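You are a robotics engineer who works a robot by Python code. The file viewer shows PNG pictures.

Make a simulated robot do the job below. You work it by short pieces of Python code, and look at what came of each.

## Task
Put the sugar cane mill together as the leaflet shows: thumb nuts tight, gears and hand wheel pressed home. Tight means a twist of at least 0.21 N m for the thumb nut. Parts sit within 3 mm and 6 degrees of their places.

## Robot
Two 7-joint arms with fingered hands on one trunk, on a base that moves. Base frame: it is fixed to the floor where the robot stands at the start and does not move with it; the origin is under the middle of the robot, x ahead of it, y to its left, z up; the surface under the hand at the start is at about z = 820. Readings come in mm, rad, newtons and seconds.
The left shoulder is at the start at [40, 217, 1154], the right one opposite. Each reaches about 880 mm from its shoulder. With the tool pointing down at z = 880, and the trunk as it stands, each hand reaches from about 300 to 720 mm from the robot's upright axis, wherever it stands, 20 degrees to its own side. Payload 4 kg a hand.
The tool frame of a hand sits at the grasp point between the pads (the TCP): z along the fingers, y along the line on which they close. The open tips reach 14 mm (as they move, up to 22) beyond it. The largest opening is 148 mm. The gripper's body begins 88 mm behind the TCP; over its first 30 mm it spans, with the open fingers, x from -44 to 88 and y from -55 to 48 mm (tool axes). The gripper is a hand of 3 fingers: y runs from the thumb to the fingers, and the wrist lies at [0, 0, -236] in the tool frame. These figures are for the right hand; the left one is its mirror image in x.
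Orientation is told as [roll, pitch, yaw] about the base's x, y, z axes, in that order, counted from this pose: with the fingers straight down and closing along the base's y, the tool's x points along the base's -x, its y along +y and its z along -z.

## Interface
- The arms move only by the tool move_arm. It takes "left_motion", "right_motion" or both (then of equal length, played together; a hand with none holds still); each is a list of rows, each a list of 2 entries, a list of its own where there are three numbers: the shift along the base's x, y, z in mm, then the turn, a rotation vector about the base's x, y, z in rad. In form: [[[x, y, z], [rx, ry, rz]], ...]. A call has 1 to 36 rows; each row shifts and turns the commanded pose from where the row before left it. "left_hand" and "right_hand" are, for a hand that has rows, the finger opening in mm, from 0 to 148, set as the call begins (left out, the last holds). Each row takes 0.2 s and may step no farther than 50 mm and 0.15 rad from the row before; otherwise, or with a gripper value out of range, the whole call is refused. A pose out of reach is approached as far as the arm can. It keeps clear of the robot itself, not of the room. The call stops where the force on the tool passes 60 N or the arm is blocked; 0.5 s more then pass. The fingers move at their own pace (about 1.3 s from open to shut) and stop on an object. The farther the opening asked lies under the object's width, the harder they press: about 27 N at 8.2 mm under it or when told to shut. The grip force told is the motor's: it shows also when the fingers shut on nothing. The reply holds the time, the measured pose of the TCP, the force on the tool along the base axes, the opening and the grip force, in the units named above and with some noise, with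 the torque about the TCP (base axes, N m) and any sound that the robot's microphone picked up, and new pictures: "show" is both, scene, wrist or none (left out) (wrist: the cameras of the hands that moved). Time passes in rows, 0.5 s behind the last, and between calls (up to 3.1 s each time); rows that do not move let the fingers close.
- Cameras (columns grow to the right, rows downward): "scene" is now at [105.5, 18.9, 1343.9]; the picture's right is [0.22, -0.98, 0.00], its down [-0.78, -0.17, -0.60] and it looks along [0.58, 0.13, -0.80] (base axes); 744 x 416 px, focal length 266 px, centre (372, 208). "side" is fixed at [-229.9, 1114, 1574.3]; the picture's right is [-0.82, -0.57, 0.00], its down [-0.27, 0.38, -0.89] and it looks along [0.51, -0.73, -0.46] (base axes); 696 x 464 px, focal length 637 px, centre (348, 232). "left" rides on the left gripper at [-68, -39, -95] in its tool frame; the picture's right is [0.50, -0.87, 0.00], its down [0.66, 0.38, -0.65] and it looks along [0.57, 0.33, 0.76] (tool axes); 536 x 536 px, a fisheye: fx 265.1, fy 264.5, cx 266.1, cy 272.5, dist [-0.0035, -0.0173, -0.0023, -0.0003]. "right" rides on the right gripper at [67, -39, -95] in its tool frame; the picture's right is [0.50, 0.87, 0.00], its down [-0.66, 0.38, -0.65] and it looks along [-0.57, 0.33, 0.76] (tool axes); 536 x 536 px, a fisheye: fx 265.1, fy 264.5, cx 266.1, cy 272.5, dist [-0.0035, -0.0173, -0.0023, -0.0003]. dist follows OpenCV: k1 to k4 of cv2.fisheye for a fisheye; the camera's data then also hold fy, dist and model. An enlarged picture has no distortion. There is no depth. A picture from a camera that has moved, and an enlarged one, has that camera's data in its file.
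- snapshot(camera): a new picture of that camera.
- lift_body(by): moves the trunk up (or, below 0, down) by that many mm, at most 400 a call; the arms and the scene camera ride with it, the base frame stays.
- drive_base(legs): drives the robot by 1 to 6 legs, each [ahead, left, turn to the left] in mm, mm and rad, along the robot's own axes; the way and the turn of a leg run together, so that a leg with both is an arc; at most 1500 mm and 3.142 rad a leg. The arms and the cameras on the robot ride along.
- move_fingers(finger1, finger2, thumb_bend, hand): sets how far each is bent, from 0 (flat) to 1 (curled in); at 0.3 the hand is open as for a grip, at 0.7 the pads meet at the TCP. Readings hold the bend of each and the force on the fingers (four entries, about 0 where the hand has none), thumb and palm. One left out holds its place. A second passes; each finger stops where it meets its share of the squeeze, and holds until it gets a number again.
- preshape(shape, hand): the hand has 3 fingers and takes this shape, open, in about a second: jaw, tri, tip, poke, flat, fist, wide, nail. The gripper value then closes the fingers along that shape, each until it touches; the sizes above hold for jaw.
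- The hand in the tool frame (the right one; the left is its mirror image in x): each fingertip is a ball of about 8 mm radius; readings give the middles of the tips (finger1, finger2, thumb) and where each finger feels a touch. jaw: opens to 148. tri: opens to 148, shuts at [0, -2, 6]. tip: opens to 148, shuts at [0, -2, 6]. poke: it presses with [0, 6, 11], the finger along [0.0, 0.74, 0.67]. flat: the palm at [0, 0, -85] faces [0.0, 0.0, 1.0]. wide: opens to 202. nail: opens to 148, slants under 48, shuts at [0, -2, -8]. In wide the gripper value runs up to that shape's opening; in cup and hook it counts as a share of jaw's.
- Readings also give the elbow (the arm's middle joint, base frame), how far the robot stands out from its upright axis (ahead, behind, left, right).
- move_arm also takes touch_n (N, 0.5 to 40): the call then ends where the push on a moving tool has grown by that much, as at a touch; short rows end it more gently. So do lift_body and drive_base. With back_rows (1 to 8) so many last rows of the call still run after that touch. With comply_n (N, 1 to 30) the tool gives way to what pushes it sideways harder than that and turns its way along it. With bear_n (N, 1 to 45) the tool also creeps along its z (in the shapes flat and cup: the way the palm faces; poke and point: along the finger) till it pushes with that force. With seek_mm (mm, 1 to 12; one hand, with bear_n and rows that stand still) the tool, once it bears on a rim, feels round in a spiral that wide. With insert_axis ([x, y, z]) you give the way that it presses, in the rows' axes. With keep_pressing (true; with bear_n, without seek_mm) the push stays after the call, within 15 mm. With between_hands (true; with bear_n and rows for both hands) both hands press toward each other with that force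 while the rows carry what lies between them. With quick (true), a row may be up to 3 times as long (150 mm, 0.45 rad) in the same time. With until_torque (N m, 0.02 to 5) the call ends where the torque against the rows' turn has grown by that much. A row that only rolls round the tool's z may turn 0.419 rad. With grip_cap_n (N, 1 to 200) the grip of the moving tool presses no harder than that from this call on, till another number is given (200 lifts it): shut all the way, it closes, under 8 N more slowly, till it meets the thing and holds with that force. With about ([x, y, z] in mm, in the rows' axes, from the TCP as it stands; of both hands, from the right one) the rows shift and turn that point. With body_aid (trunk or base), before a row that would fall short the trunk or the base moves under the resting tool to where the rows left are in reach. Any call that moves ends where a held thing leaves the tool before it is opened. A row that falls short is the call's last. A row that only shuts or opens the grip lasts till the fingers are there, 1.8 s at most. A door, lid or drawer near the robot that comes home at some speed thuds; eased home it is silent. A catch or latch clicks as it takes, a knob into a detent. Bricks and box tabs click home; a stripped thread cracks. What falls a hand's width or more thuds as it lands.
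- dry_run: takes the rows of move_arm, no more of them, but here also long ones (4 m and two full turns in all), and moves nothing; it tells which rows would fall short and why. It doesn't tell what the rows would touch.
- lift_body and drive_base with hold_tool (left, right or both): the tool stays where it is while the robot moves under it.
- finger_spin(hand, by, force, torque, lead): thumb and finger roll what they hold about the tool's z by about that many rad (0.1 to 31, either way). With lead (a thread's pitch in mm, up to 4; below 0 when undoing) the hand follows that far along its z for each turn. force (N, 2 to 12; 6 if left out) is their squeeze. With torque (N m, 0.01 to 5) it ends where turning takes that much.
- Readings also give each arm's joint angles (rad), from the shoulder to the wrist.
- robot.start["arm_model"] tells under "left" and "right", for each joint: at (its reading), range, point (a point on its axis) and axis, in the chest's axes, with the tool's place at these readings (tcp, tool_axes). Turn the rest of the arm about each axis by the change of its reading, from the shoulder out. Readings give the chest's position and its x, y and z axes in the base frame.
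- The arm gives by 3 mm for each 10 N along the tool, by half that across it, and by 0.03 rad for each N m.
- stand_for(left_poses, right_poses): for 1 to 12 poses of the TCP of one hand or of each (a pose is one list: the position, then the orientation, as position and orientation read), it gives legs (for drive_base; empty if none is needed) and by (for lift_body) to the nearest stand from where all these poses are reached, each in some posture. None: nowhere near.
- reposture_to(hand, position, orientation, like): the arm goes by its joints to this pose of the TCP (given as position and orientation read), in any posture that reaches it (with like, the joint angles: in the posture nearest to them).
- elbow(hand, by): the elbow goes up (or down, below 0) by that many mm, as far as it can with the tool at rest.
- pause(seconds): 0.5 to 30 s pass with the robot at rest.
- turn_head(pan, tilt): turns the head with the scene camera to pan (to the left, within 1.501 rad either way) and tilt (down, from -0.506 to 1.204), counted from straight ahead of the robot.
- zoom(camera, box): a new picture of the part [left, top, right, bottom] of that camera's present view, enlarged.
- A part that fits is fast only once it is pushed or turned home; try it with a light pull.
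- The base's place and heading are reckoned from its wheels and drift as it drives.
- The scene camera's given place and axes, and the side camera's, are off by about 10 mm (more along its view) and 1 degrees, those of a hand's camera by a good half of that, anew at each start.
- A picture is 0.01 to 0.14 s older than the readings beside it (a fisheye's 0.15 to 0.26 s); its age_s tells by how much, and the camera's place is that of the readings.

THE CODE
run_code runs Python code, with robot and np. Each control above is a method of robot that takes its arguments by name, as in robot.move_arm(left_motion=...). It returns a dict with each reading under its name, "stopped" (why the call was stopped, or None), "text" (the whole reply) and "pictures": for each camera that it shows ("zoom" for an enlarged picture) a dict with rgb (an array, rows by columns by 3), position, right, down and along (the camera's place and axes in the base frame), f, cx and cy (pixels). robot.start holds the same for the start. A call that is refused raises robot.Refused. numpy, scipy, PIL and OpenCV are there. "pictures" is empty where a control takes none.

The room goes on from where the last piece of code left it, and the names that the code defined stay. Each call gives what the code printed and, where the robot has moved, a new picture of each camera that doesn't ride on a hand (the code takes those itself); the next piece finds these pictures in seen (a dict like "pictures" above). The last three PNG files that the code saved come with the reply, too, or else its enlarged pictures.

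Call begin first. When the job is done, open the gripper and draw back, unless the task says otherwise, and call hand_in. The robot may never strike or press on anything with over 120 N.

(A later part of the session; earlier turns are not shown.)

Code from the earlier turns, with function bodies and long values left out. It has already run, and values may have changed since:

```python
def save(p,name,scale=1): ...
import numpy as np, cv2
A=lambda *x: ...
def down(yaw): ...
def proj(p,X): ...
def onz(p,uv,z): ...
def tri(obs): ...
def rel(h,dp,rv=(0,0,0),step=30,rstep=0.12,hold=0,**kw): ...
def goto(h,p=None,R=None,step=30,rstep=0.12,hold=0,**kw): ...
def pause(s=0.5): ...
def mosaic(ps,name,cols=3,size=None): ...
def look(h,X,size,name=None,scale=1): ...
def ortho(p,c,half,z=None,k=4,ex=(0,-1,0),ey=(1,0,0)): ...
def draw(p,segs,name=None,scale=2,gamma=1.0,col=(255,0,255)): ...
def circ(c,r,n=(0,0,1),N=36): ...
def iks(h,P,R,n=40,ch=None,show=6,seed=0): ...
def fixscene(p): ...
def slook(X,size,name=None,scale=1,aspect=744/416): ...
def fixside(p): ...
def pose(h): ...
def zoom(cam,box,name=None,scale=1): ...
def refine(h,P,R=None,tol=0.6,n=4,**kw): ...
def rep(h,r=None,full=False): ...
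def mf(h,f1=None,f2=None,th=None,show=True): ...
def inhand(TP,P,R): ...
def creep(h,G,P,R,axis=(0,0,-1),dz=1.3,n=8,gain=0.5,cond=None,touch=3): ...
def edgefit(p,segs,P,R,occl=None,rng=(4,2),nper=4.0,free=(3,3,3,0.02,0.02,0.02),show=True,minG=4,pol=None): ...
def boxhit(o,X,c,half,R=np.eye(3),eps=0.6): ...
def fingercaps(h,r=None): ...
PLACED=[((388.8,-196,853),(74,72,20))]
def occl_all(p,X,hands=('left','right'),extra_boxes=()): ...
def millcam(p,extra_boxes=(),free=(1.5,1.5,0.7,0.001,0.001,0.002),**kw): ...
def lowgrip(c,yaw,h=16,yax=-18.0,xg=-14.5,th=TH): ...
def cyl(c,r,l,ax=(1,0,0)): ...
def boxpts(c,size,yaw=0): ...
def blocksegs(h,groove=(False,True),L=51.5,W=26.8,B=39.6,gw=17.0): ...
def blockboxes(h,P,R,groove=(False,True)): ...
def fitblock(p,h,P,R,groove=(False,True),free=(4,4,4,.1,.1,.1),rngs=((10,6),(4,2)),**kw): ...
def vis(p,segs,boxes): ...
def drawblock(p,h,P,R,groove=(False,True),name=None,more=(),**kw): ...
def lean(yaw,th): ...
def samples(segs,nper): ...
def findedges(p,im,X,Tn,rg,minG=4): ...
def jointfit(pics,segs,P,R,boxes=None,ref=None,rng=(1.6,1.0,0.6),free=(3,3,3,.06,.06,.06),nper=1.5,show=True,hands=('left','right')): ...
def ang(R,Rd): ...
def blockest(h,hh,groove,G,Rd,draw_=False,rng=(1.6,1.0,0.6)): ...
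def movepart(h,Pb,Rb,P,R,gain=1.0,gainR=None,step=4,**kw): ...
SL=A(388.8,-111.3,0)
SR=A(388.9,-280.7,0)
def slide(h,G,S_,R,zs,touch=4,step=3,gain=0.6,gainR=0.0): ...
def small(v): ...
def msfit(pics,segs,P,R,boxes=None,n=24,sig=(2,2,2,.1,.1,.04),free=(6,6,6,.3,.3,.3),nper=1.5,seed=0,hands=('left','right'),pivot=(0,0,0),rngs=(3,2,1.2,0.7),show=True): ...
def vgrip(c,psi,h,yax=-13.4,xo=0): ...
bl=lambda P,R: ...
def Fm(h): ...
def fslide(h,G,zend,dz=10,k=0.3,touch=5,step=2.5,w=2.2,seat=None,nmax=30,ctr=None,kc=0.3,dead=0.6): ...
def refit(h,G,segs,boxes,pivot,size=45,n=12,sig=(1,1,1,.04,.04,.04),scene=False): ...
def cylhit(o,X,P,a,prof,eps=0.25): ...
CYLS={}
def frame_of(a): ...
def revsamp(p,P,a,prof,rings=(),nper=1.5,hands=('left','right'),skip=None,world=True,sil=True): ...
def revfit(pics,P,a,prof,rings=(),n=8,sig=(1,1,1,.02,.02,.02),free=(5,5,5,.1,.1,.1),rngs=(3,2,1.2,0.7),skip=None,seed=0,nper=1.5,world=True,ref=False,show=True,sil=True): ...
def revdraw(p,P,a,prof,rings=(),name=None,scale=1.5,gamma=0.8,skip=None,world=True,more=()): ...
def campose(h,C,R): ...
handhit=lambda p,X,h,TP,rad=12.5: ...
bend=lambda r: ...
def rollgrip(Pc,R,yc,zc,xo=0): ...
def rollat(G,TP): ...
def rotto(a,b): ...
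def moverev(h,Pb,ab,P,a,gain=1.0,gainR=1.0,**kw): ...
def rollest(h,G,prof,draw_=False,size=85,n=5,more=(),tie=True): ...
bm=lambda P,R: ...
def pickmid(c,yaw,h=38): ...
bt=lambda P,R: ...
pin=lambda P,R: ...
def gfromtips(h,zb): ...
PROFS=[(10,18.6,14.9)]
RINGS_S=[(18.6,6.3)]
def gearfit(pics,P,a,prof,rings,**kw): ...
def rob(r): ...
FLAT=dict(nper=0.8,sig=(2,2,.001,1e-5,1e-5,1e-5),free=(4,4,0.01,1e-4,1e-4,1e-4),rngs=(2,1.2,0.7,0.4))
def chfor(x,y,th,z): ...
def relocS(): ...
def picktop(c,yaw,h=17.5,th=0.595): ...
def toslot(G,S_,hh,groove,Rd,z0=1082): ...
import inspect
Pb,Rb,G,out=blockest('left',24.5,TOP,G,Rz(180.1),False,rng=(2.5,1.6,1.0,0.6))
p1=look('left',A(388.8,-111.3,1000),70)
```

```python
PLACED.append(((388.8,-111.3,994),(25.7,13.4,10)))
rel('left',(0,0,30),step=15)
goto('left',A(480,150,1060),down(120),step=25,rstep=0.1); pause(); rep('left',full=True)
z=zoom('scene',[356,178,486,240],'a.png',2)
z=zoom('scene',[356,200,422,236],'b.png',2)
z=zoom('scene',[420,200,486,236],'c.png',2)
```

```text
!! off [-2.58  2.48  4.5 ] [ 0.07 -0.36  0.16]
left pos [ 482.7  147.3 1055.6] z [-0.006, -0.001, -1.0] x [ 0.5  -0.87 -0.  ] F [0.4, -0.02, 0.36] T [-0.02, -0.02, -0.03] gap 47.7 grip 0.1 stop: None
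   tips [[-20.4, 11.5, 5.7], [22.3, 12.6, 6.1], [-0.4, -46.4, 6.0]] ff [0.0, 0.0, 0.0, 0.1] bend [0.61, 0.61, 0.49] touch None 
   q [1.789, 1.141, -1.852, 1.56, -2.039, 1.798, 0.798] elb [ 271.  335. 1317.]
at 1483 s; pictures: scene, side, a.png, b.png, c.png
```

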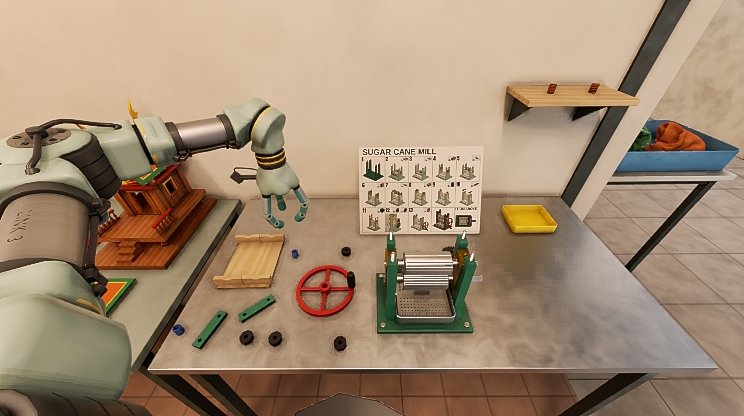

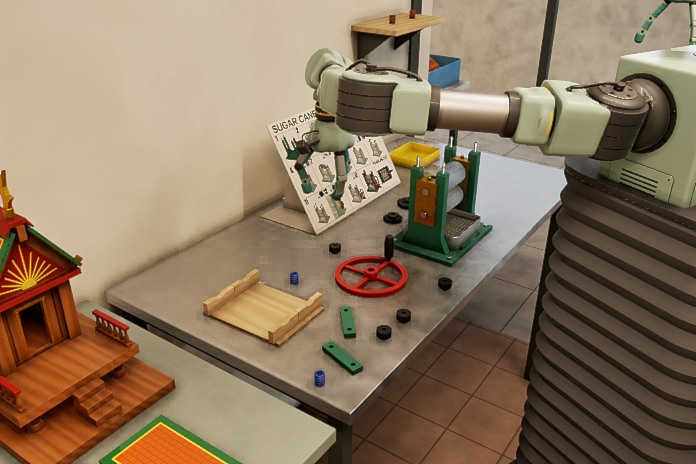

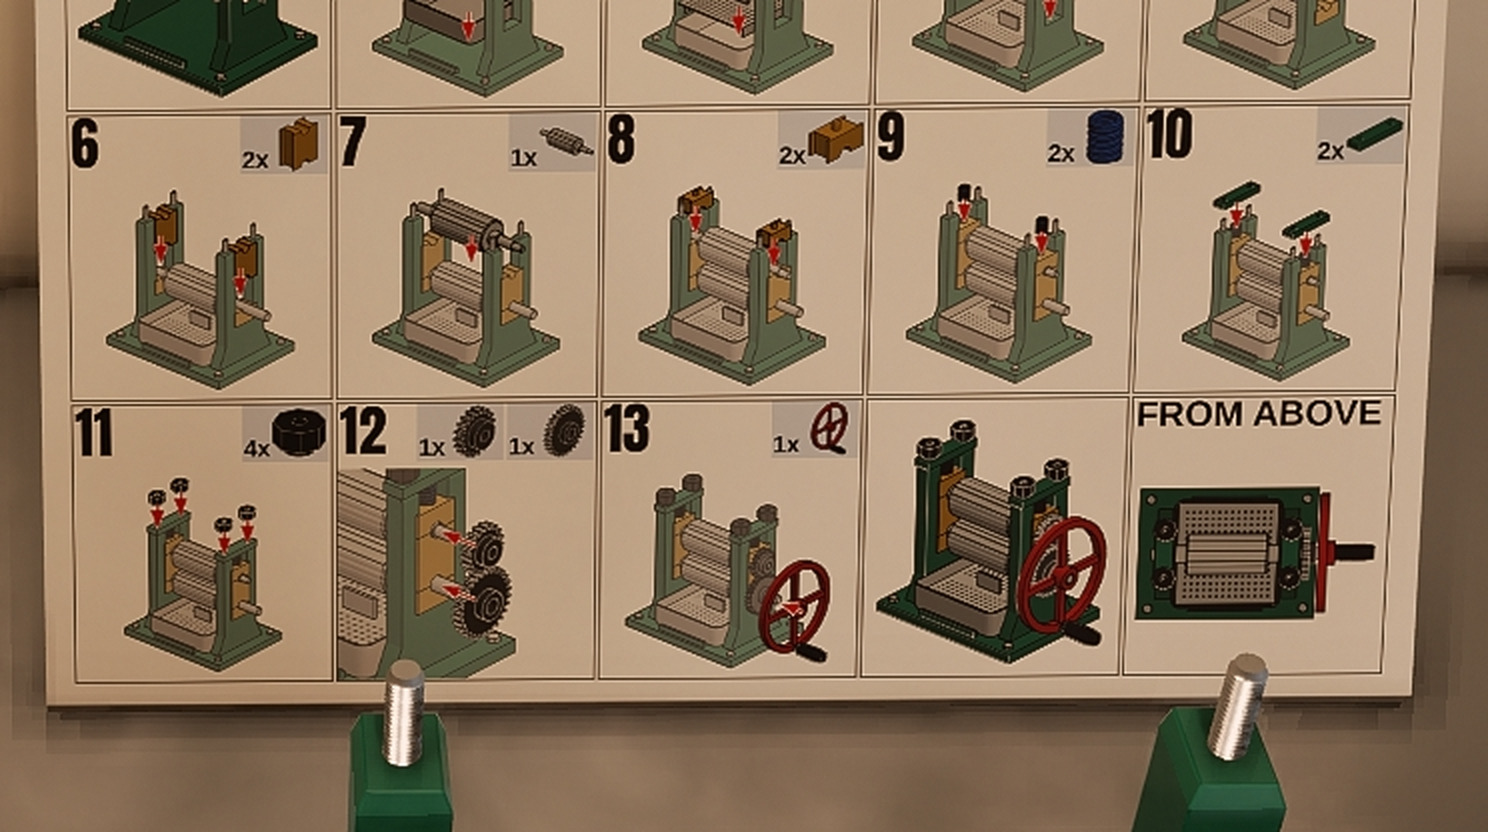

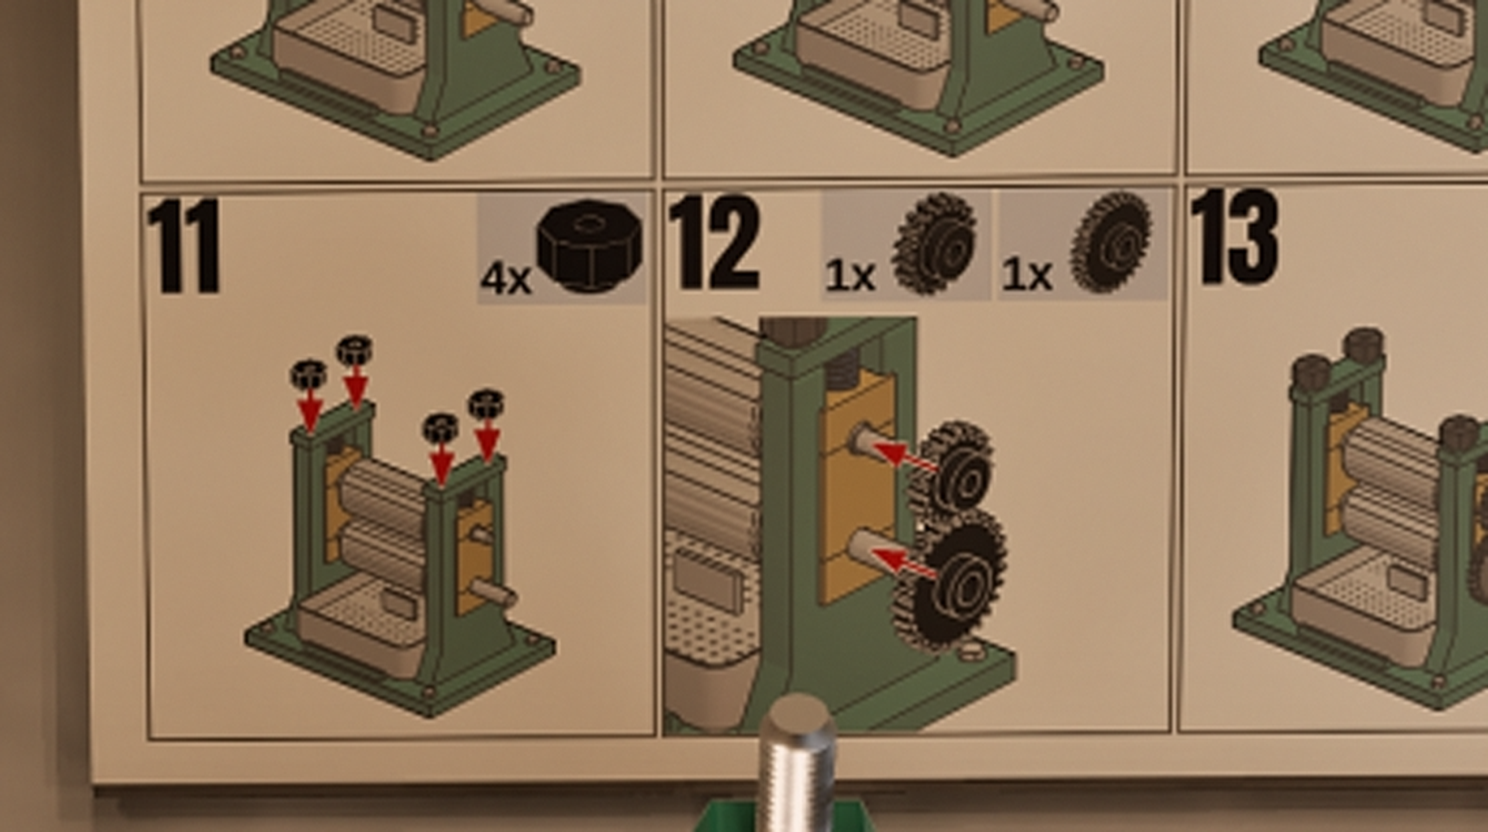

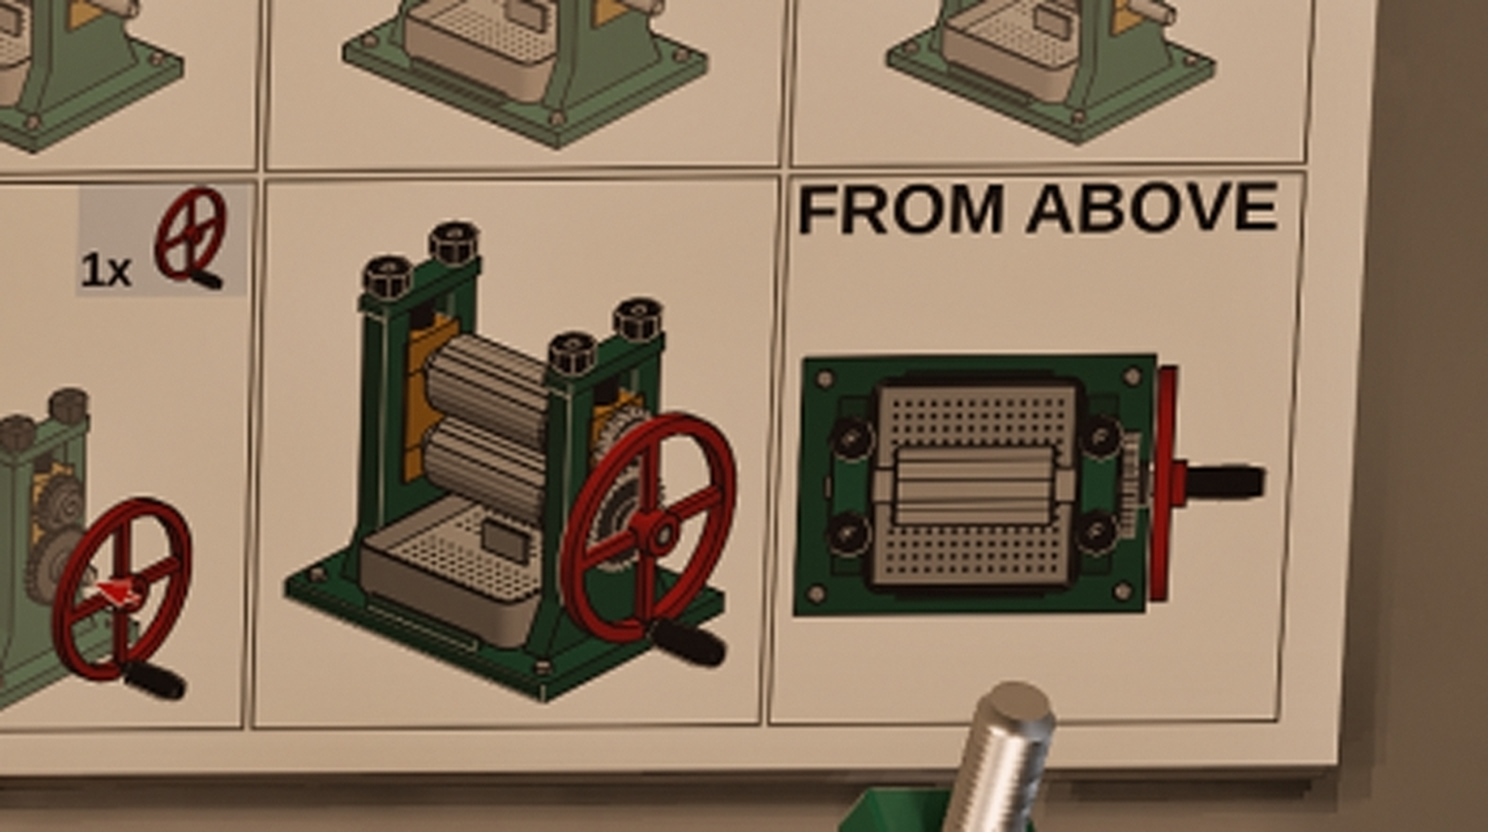

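```python
SP1=A(556.6,186.4,820.6)
mf('left',0.70,0.70,0.5)
R=down(130)
def tcp_for(c,R,z,yax=-11.8): 
    p=A(c[0],c[1],z)-R[:,1]*yax; p[2]=z; return p
goto('left',tcp_for(SP1,R,900),R,step=20,rstep=0.1); pause(); rep('left',full=True)
p1=look('left',SP1+A(0,0,12),30); ps=slook(SP1+A(0,0,12),40)
prof=[(0,24,9.25)]; rings=[(24,5.5)]
i1=revdraw(p1,SP1,A(0,0,1),prof,rings,'a.png'); i2=revdraw(ps,SP1,A(0,0,1),prof,rings,'b.png')
for S_ in (SL,SR):
    for psi in (0,180):
        print(S_,psi); iks('left',tcp_for(S_,down(psi),1032),down(psi),show=3)
```

```text
fingers [[-8.3, 4.5, 6.4], [8.0, 4.5, 6.4], [0.7, -44.5, 6.2]] [0.7, 0.7, 0.5] [0.0, 0.0, 0.0, 0.0, 0.0, 0.0] None grip 0.1
   !! off [-0.92 -3.68 -4.4 ] [0.   0.   0.01]
left pos [548.5 182.7 904.3] z [0.0, 0.0, -1.0] x [ 0.64 -0.77  0.  ] F [0.14, -0.14, 0.38] T [0.0, 0.03, -0.01] gap 34.5 grip 0.0 stop: None
   tips [[-7.0, 4.2, 5.8], [8.0, 4.5, 6.4], [0.7, -44.5, 6.2]] ff [0.1, 0.1, 0.1, 0.1] bend [0.7, 0.7, 0.5] touch None 
   q [1.421, 0.979, -1.822, 1.058, -1.862, 1.419, 0.794] elb [ 305.  283. 1241.]
[ 388.8 -111.3    0. ] 0
  margin 0.19 [ 2.04  0.49 -2.37  1.74 -1.5   1.15 -0.49] elbow [ 319.  129. 1412.]
  margin 0.18 [ 1.25  0.62 -1.12  1.74 -2.68  2.37 -1.  ] elbow [ 331.  164. 1195.]
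  margin 0.16 [ 1.12  0.55 -0.91  1.74  2.38 -2.7  -2.15] elbow [ 321.  148. 1158.]
[ 388.8 -111.3    0. ] 180
  margin 0.56 [ 1.29  0.57 -1.18  1.69  2.2  -2.31  0.75] elbow [ 335.  143. 1204.]
  margin 0.39 [ 1.78  0.57 -1.93  1.69 -1.88  1.55  2.61] elbow [ 339.  143. 1336.]
  margin 0.27 [ 1.17  0.51 -0.98  1.69  2.3  -2.59  0.92] elbow [ 326.  131. 1169.]
[ 388.9 -280.7    0. ] 0
  margin 0.50 [ 1.48  0.19 -1.45  1.21 -2.36  2.01 -0.79] elbow [ 324.    3. 1252.]
  margin 0.39 [ 1.85  0.1  -2.18  1.21 -1.46  1.38 -0.61] elbow [ 306.  -20. 1364.]
  margin 0.29 [ 1.4   0.18 -1.29  1.21 -2.57  2.16 -0.9 ] elbow [ 320.   -1. 1228.]
[ 388.9 -280.7    0. ] 180
  margin 0.50 [ 1.39  0.1  -1.25  1.1   2.04 -2.18  0.58] elbow [ 309.  -28. 1226.]
  margin 0.49 [ 1.72  0.09 -1.94  1.1   2.34 -1.59  0.28] elbow [ 309.  -31. 1325.]
  margin 0.24 [ 1.88 -0.01 -2.32  1.1  -1.25  1.31  2.46] elbow [ 287.  -55. 1373.]
at 1487 s; pictures: scene, side, a.png, b.png
```

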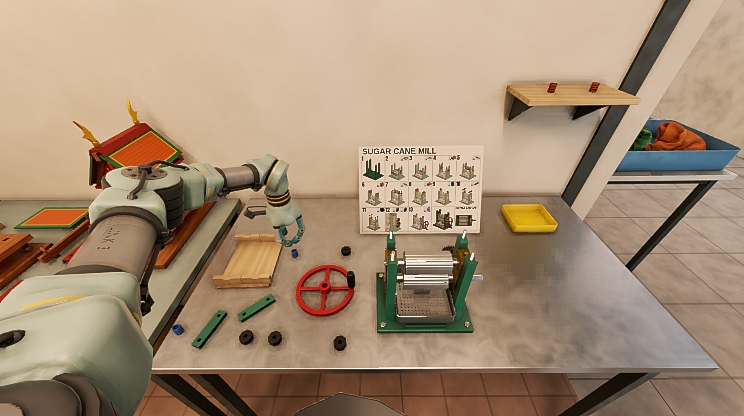

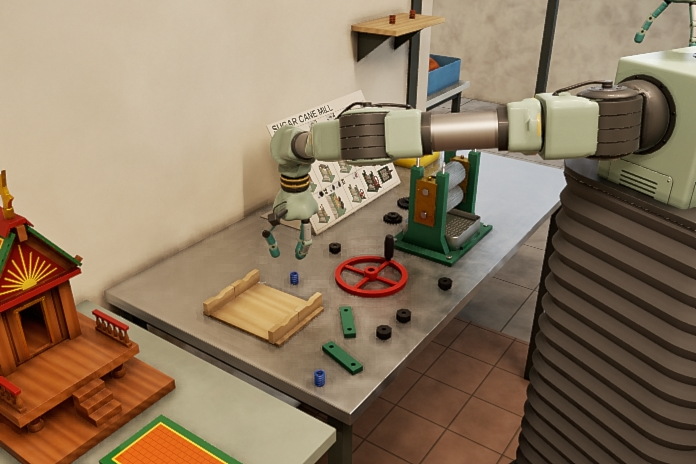

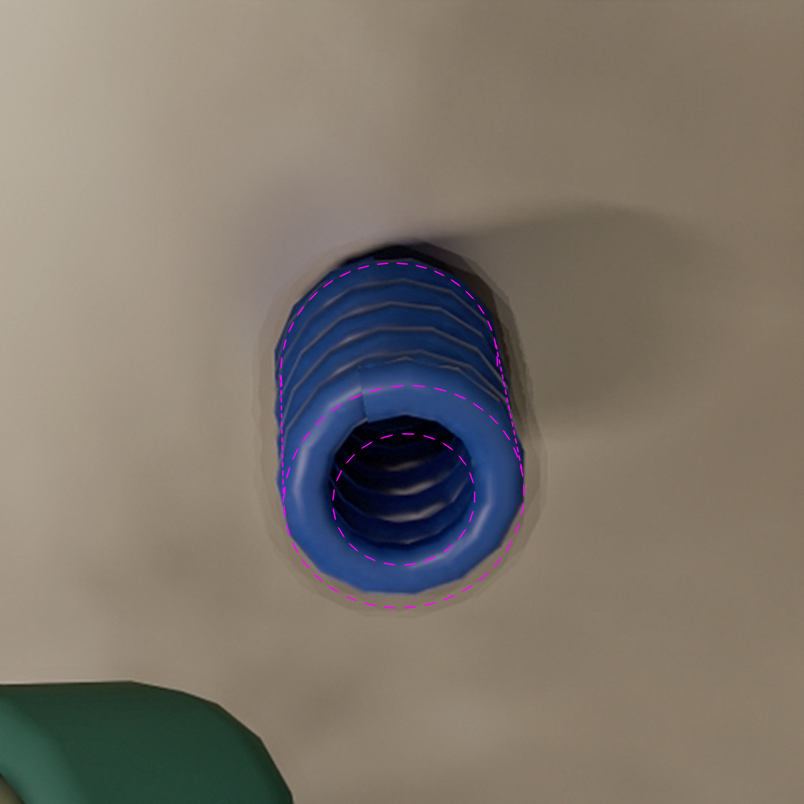

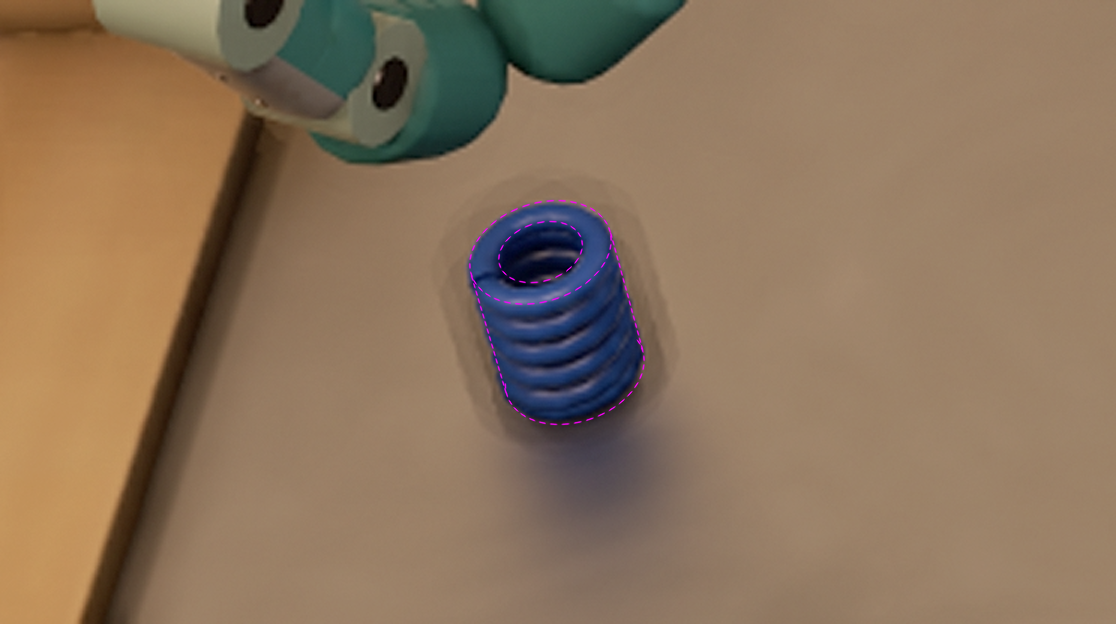

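```python
c=onz(p1,(269.3,317.3),843.1); print(c)
SP1=A(c[0],c[1],820.6)
PSP=[(1.5,22.8,9.3)]; RSP=[(22.8,5.5)]
refine('left',tcp_for(SP1,R,872,-15.5),R); rep('left')
goto('left',tcp_for(SP1,R,845,-15.5),R,step=4,touch_n=2); pause(); rep('left',full=True)
p1=look('left',SP1+A(0,0,14),28); ps=slook(SP1+A(0,0,12),40)
i1=revdraw(p1,SP1,A(0,0,1),PSP,RSP,'a.png'); i2=revdraw(ps,SP1,A(0,0,1),PSP,RSP,'b.png')
print(inhand(pose('left'),SP1,np.eye(3))[0])
```

```text
[556.41 187.71 843.1 ]
   refine 3 [-1.01  0.73 -1.37] [-0.02 -0.02 -0.38]
left pos [546.  177.9 872.8] z [-0.001, 0.002, -1.0] x [ 0.64 -0.77 -0.  ] F [-0.05, -0.07, -0.26] T [-0.06, -0.01, 0.0] gap 34.5 grip 0.1 stop: None
left pos [543.1 175.8 847.3] z [-0.001, 0.002, -1.0] x [ 0.64 -0.77 -0.  ] F [0.02, 0.06, 0.12] T [0.0, 0.01, 0.0] gap 34.5 grip 0.1 stop: None
   tips [[-7.0, 4.2, 5.8], [8.0, 4.5, 6.4], [0.7, -44.5, 6.2]] ff [0.0, 0.1, 0.1, 0.1] bend [0.7, 0.7, 0.5] touch None 
   q [1.286, 0.918, -1.787, 0.974, -1.826, 1.304, 0.817] elb [ 303.  267. 1207.]
[ -0.57 -17.86  26.7 ]
at 1494 s; pictures: scene, side, a.png, b.png
```

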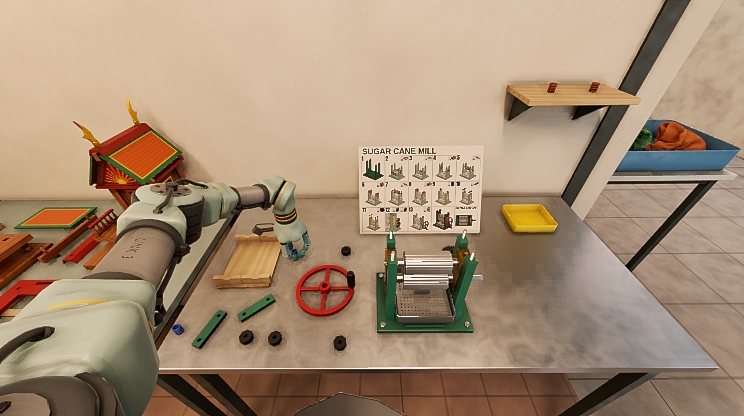

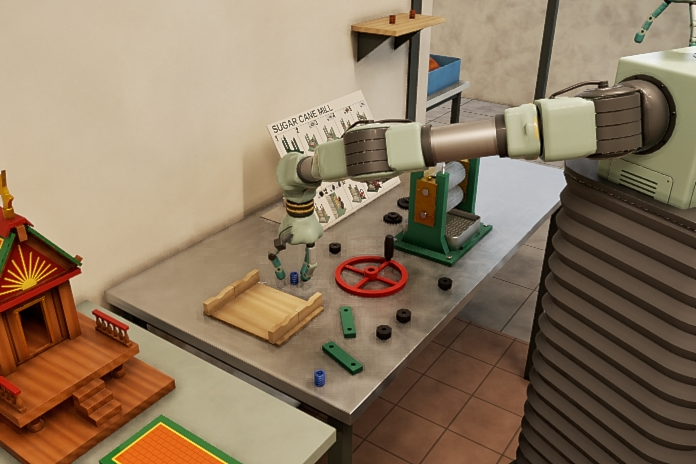

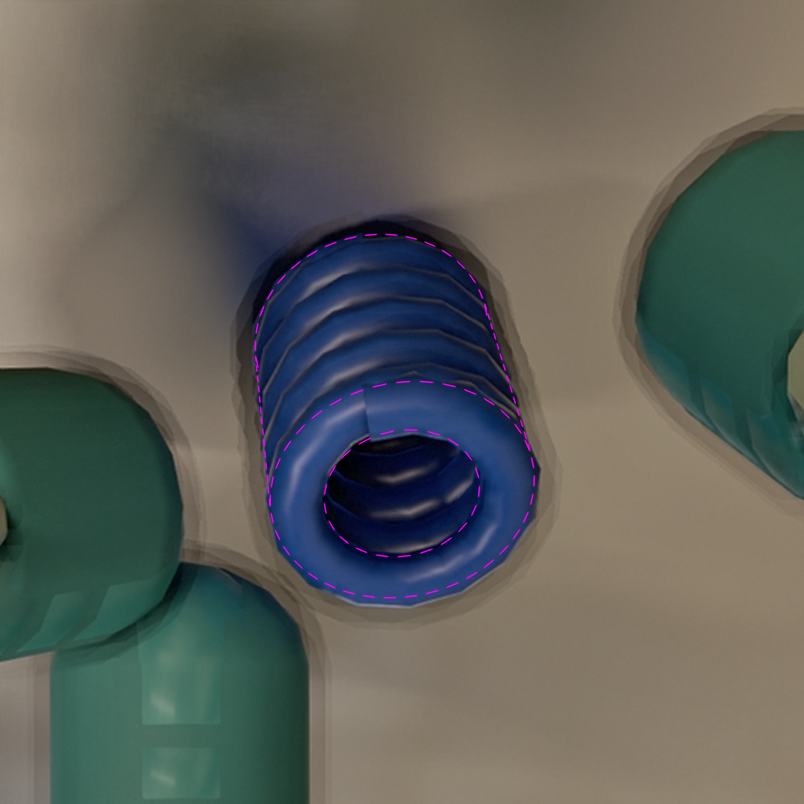

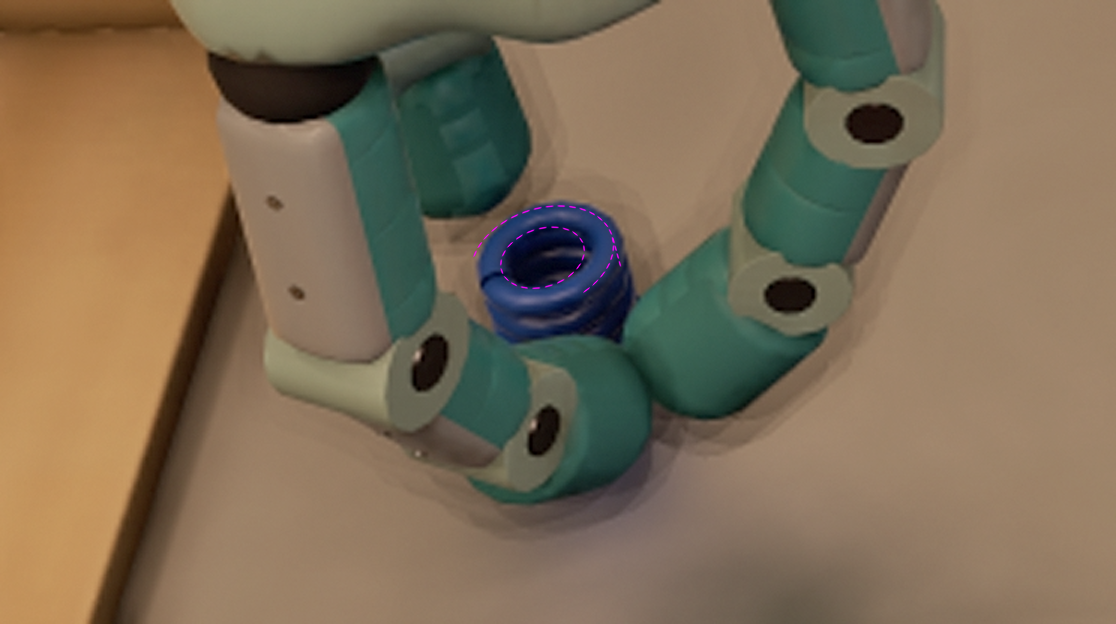

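```python
def toolrel(h,d,**kw):
    P,R=pose(h); return rel(h,R@A(*d),**kw)
toolrel('left',(-0.6,-4.0,3.0),step=2); pause()
print(inhand(pose('left'),SP1,np.eye(3))[0])
g=inhand(pose('left'),SP1,np.eye(3))[0]
toolrel('left',(g[0]-0.2,g[1]+11.6,g[2]-23),step=1); pause(); print(inhand(pose('left'),SP1,np.eye(3))[0])
mf('left',th=0.56)
p1=look('left',SP1+A(0,0,14),28)
i1=revdraw(p1,SP1,A(0,0,1),PSP,RSP,'a.png')
```

```text
[  1.17 -14.33  23.8 ]
[  0.08 -11.6   22.3 ]
  fingers [[-7.0, 4.2, 5.8], [8.0, 4.5, 6.4], [-1.0, -33.8, 6.2]] [0.7, 0.7, 0.56] [0.0, 0.0, 0.0, 0.0, 0.0, 0.0] None grip 0.0
at 1498 s; pictures: scene, side, a.png
```

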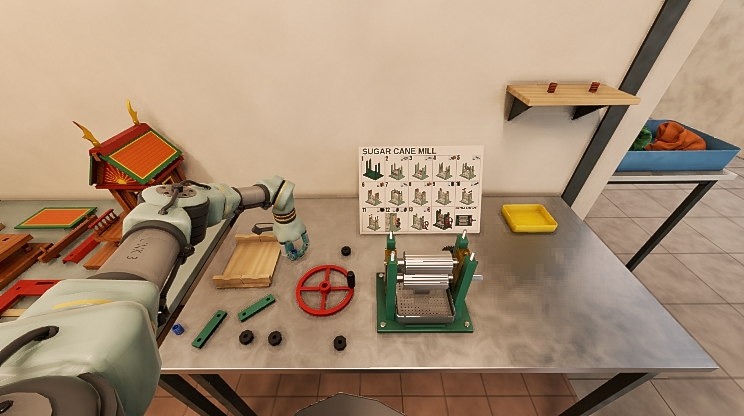

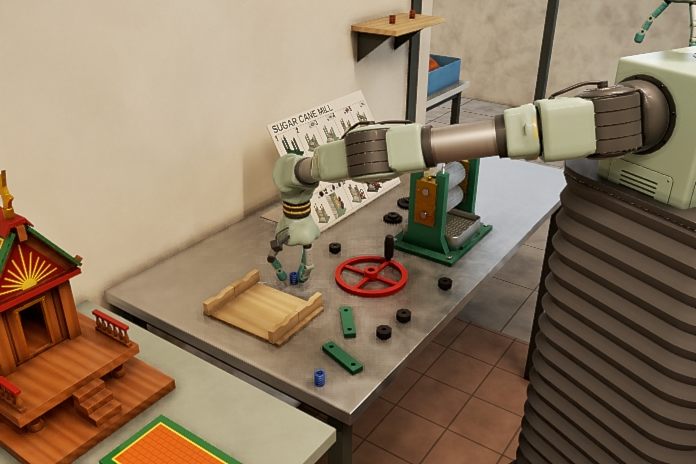

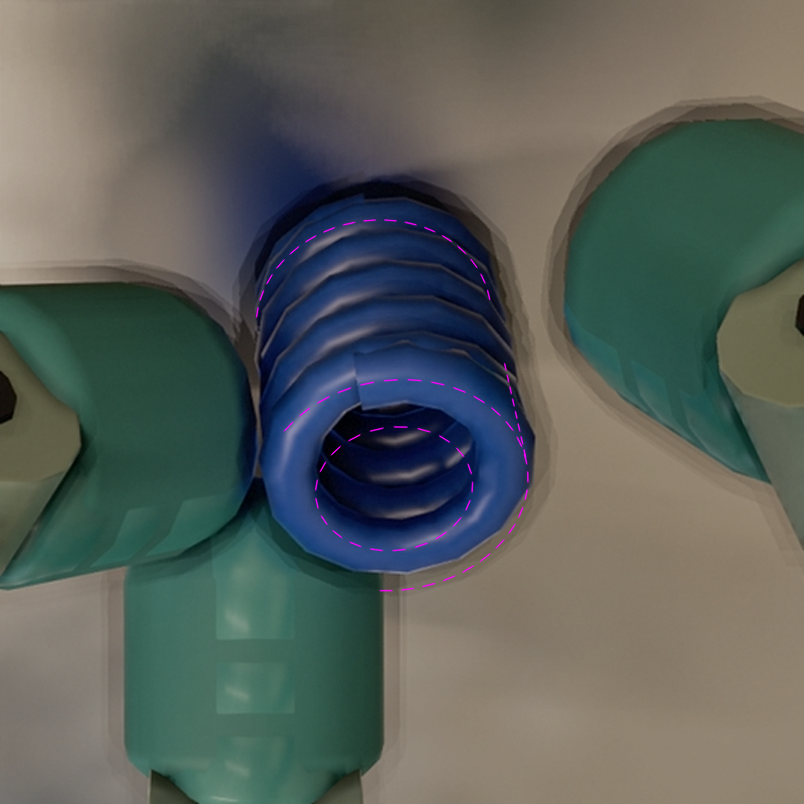

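```python
mf('left',th=0.59); mf('left',th=0.625); pause(); rep('left',full=True)
p1=look('left',SP1+A(0,0,14),28); ps=slook(SP1+A(0,0,12),40); pd=fixside(zoom('side',[268,250,322,296]))
i1=revdraw(p1,SP1,A(0,0,1),PSP,RSP,'a.png'); i2=revdraw(ps,SP1,A(0,0,1),PSP,RSP,'b.png'); i3=revdraw(pd,SP1,A(0,0,1),PSP,RSP,'c.png')
```

```text
fingers [[-7.0, 4.2, 5.8], [8.0, 4.5, 6.4], [0.4, -29.2, 5.3]] [0.7, 0.7, 0.59] [0.0, 0.0, 0.0, 0.1, 0.3, 0.0] None grip 0.1
  fingers [[-9.2, 3.0, 7.4], [7.3, 2.9, 5.9], [-0.1, -24.6, 3.0]] [0.69, 0.7, 0.59] [7.4, 2.8, 0.0, 0.1, 8.2, 0.0] [[-7.7, -2.0, 6.0], [3.6, -3.1, 6.0], [-0.6, -19.2, 4.9]] grip 8.8
left pos [547.5 180.4 842.8] z [-0.001, 0.002, -1.0] x [ 0.64 -0.77 -0.  ] F [0.27, -0.15, 0.01] T [0.0, -0.04, -0.01] gap 14.0 grip 8.6 stop: None
   tips [[-9.2, 3.0, 7.4], [5.9, 0.9, 5.9], [-0.1, -24.6, 3.0]] ff [7.3, 2.6, 8.4, 0.0] bend [0.69, 0.7, 0.59] touch [[-5.7, -2.3, 6.5], [3.0, -3.4, 6.6], [-1.0, -20.6, 5.3]] 
   q [1.276, 0.899, -1.78, 0.915, -1.808, 1.306, 0.771] elb [ 306.  260. 1202.]
at 1501 s; pictures: scene, side, a.png, b.png, c.png
```

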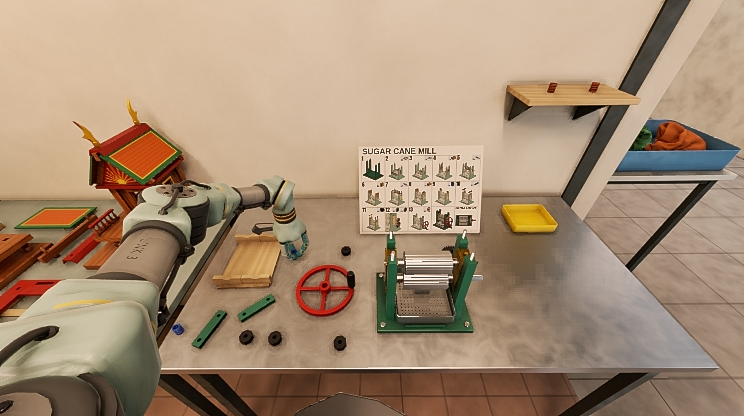

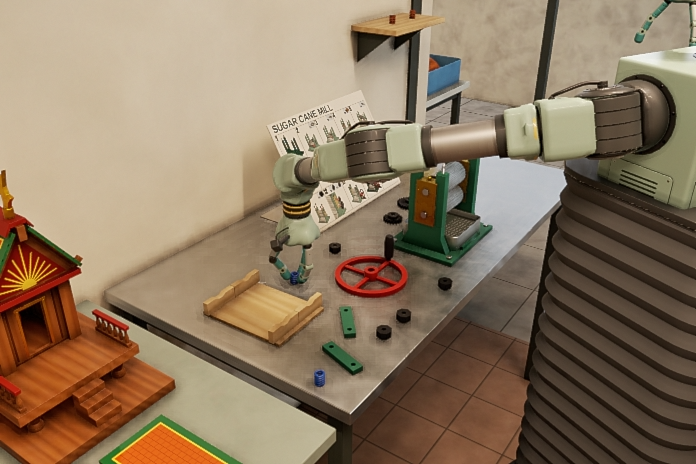

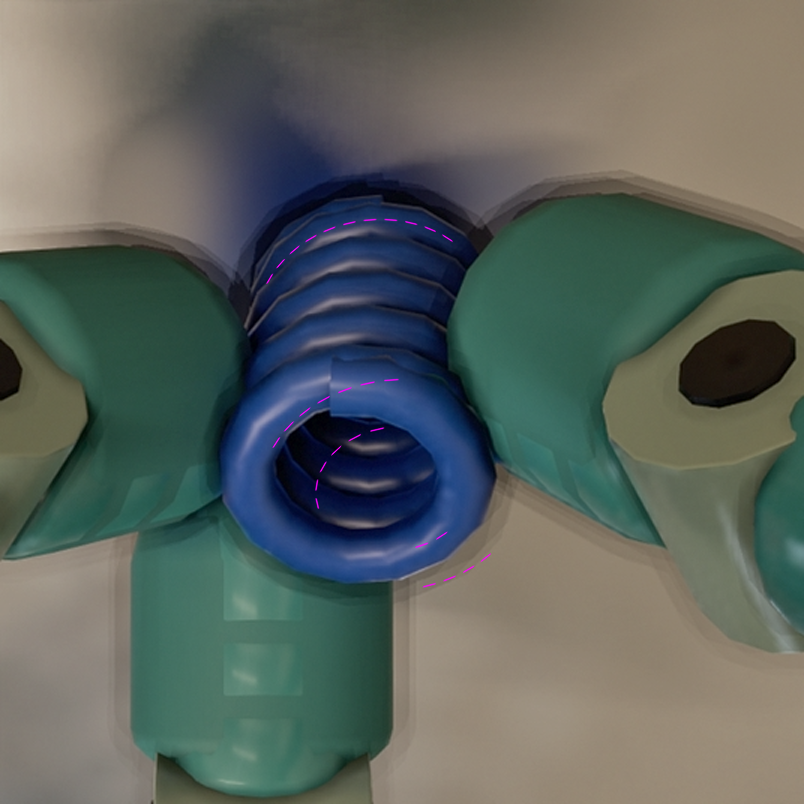

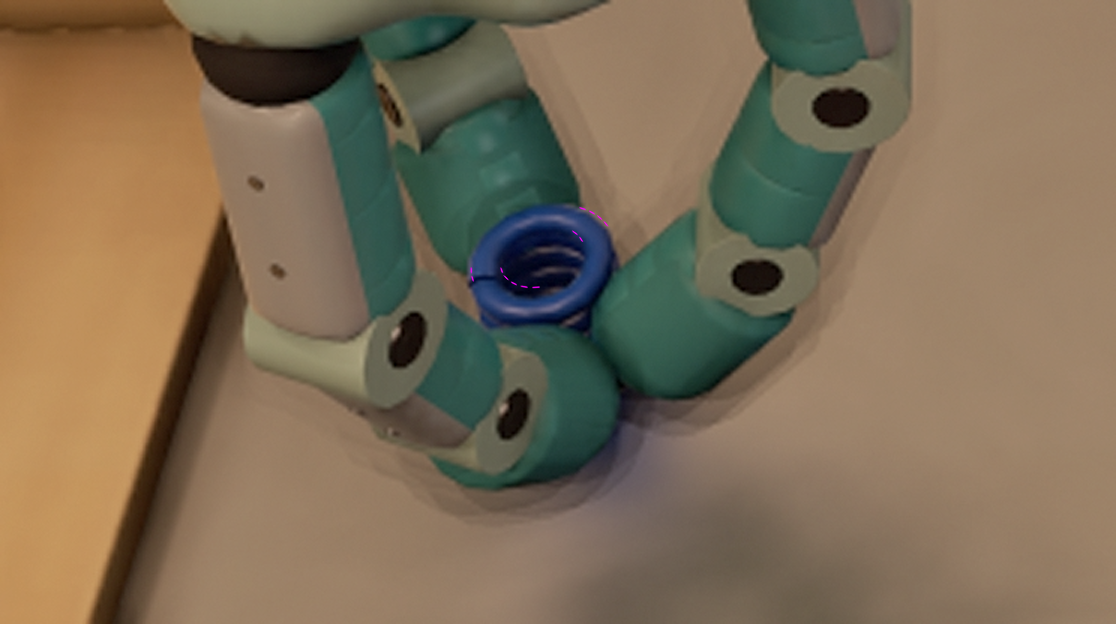

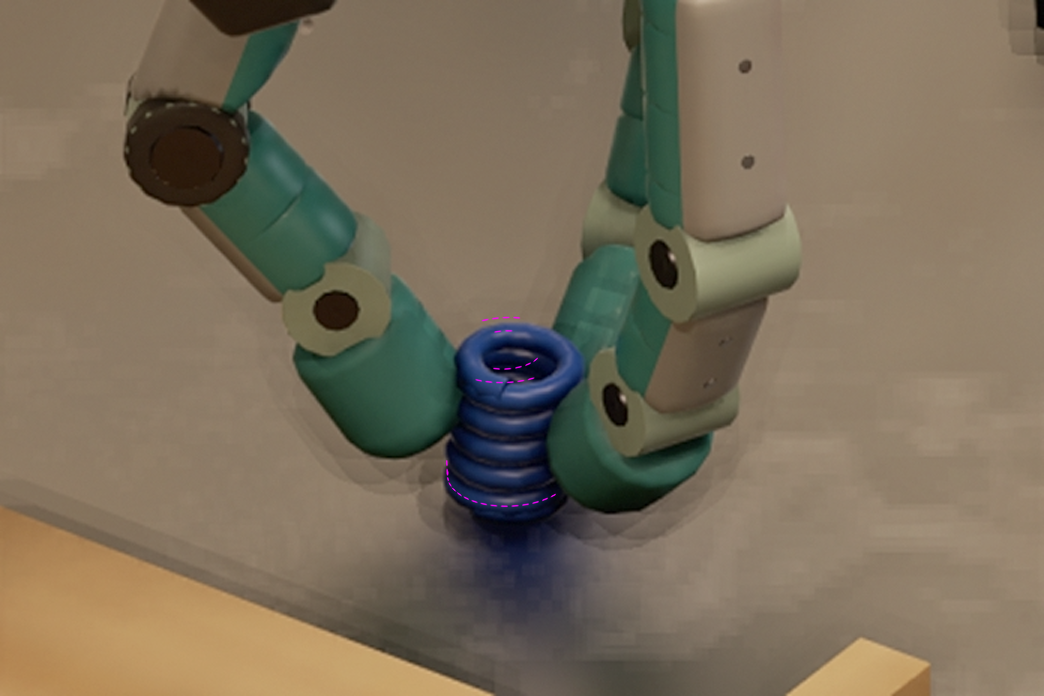

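```python
rel('left',(0,0,12),step=3); rep('left',full=True)
rel('left',(0,0,120),step=15); rep('left')
goto('left',A(470,60,1090),down(155),step=18,rstep=0.09); rep('left')
R=down(180)
goto('left',tcp_for(SL,R,1095,-10),R,step=15,rstep=0.09); pause(); rep('left',full=True)
P,R=pose('left')
gs=A(-1.3,-11.8,22.3); ga=A(0,0.09,-1); ga/=np.linalg.norm(ga)
Ps=P+R@gs; As=R@ga
p1=look('left',Ps+As*14,26); ps=slook(Ps+As*12,26)
i1=revdraw(p1,Ps,As,PSP,RSP,'a.png'); i2=revdraw(ps,Ps,As,PSP,RSP,'b.png')
print(Ps,As)
```

```text
left pos [549.8 180.4 854. ] z [-0.001, 0.002, -1.0] x [ 0.64 -0.77 -0.  ] F [-0.2, 0.0, 0.8] T [-0.02, -0.01, 0.01] gap 14.0 grip 8.9 stop: None
   tips [[-9.2, 3.0, 7.4], [5.9, 0.9, 5.9], [-0.1, -24.6, 3.0]] ff [7.3, 2.7, 8.4, 0.0] bend [0.69, 0.7, 0.59] touch [[-6.9, -2.1, 6.1], [3.1, -3.1, 6.2], [-1.1, -20.4, 5.1]] 
   q [1.299, 0.911, -1.785, 0.934, -1.817, 1.325, 0.773] elb [ 305.  265. 1208.]
left pos [547.4 180.6 971.6] z [-0.001, 0.002, -1.0] x [ 0.64 -0.77 -0.  ] F [-0.9, 1.0, -0.9] T [-0.03, -0.03, -0.04] gap 14.0 grip 8.9 stop: None
   !! off [-2.48  0.74 -5.5 ] [ 0.38  0.01 -0.02]
left pos [ 472.5   59.3 1095.5] z [0.0, -0.007, -1.0] x [ 0.91 -0.42  0.  ] F [0.2, -1.0, -0.3] T [0.02, -0.01, -0.03] gap 14.1 grip 9.0 stop: None
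   !! off [1.7  0.22 3.4 ] [-0.29  0.29  0.11]
left pos [ 387.1 -121.3 1091.6] z [0.005, 0.005, -1.0] x [ 1. -0.  0.] F [0.14, 0.34, -0.16] T [0.0, 0.01, 0.0] gap 14.1 grip 9.7 stop: None
   tips [[-9.2, 3.0, 7.4], [5.9, 0.9, 5.9], [-0.1, -24.6, 3.0]] ff [7.2, 2.8, 8.5, 0.1] bend [0.69, 0.7, 0.59] touch [[-7.7, -1.7, 6.3], [2.9, -3.2, 5.7], [-1.8, -19.9, 5.3]] 
   q [1.677, 0.621, -1.593, 1.714, -2.124, 1.951, 2.463] elb [ 341.  156. 1321.]
[ 385.94 -109.41 1069.35] [-0.01 -0.09  1.  ]
at 1512 s; pictures: scene, side, a.png, b.png
```

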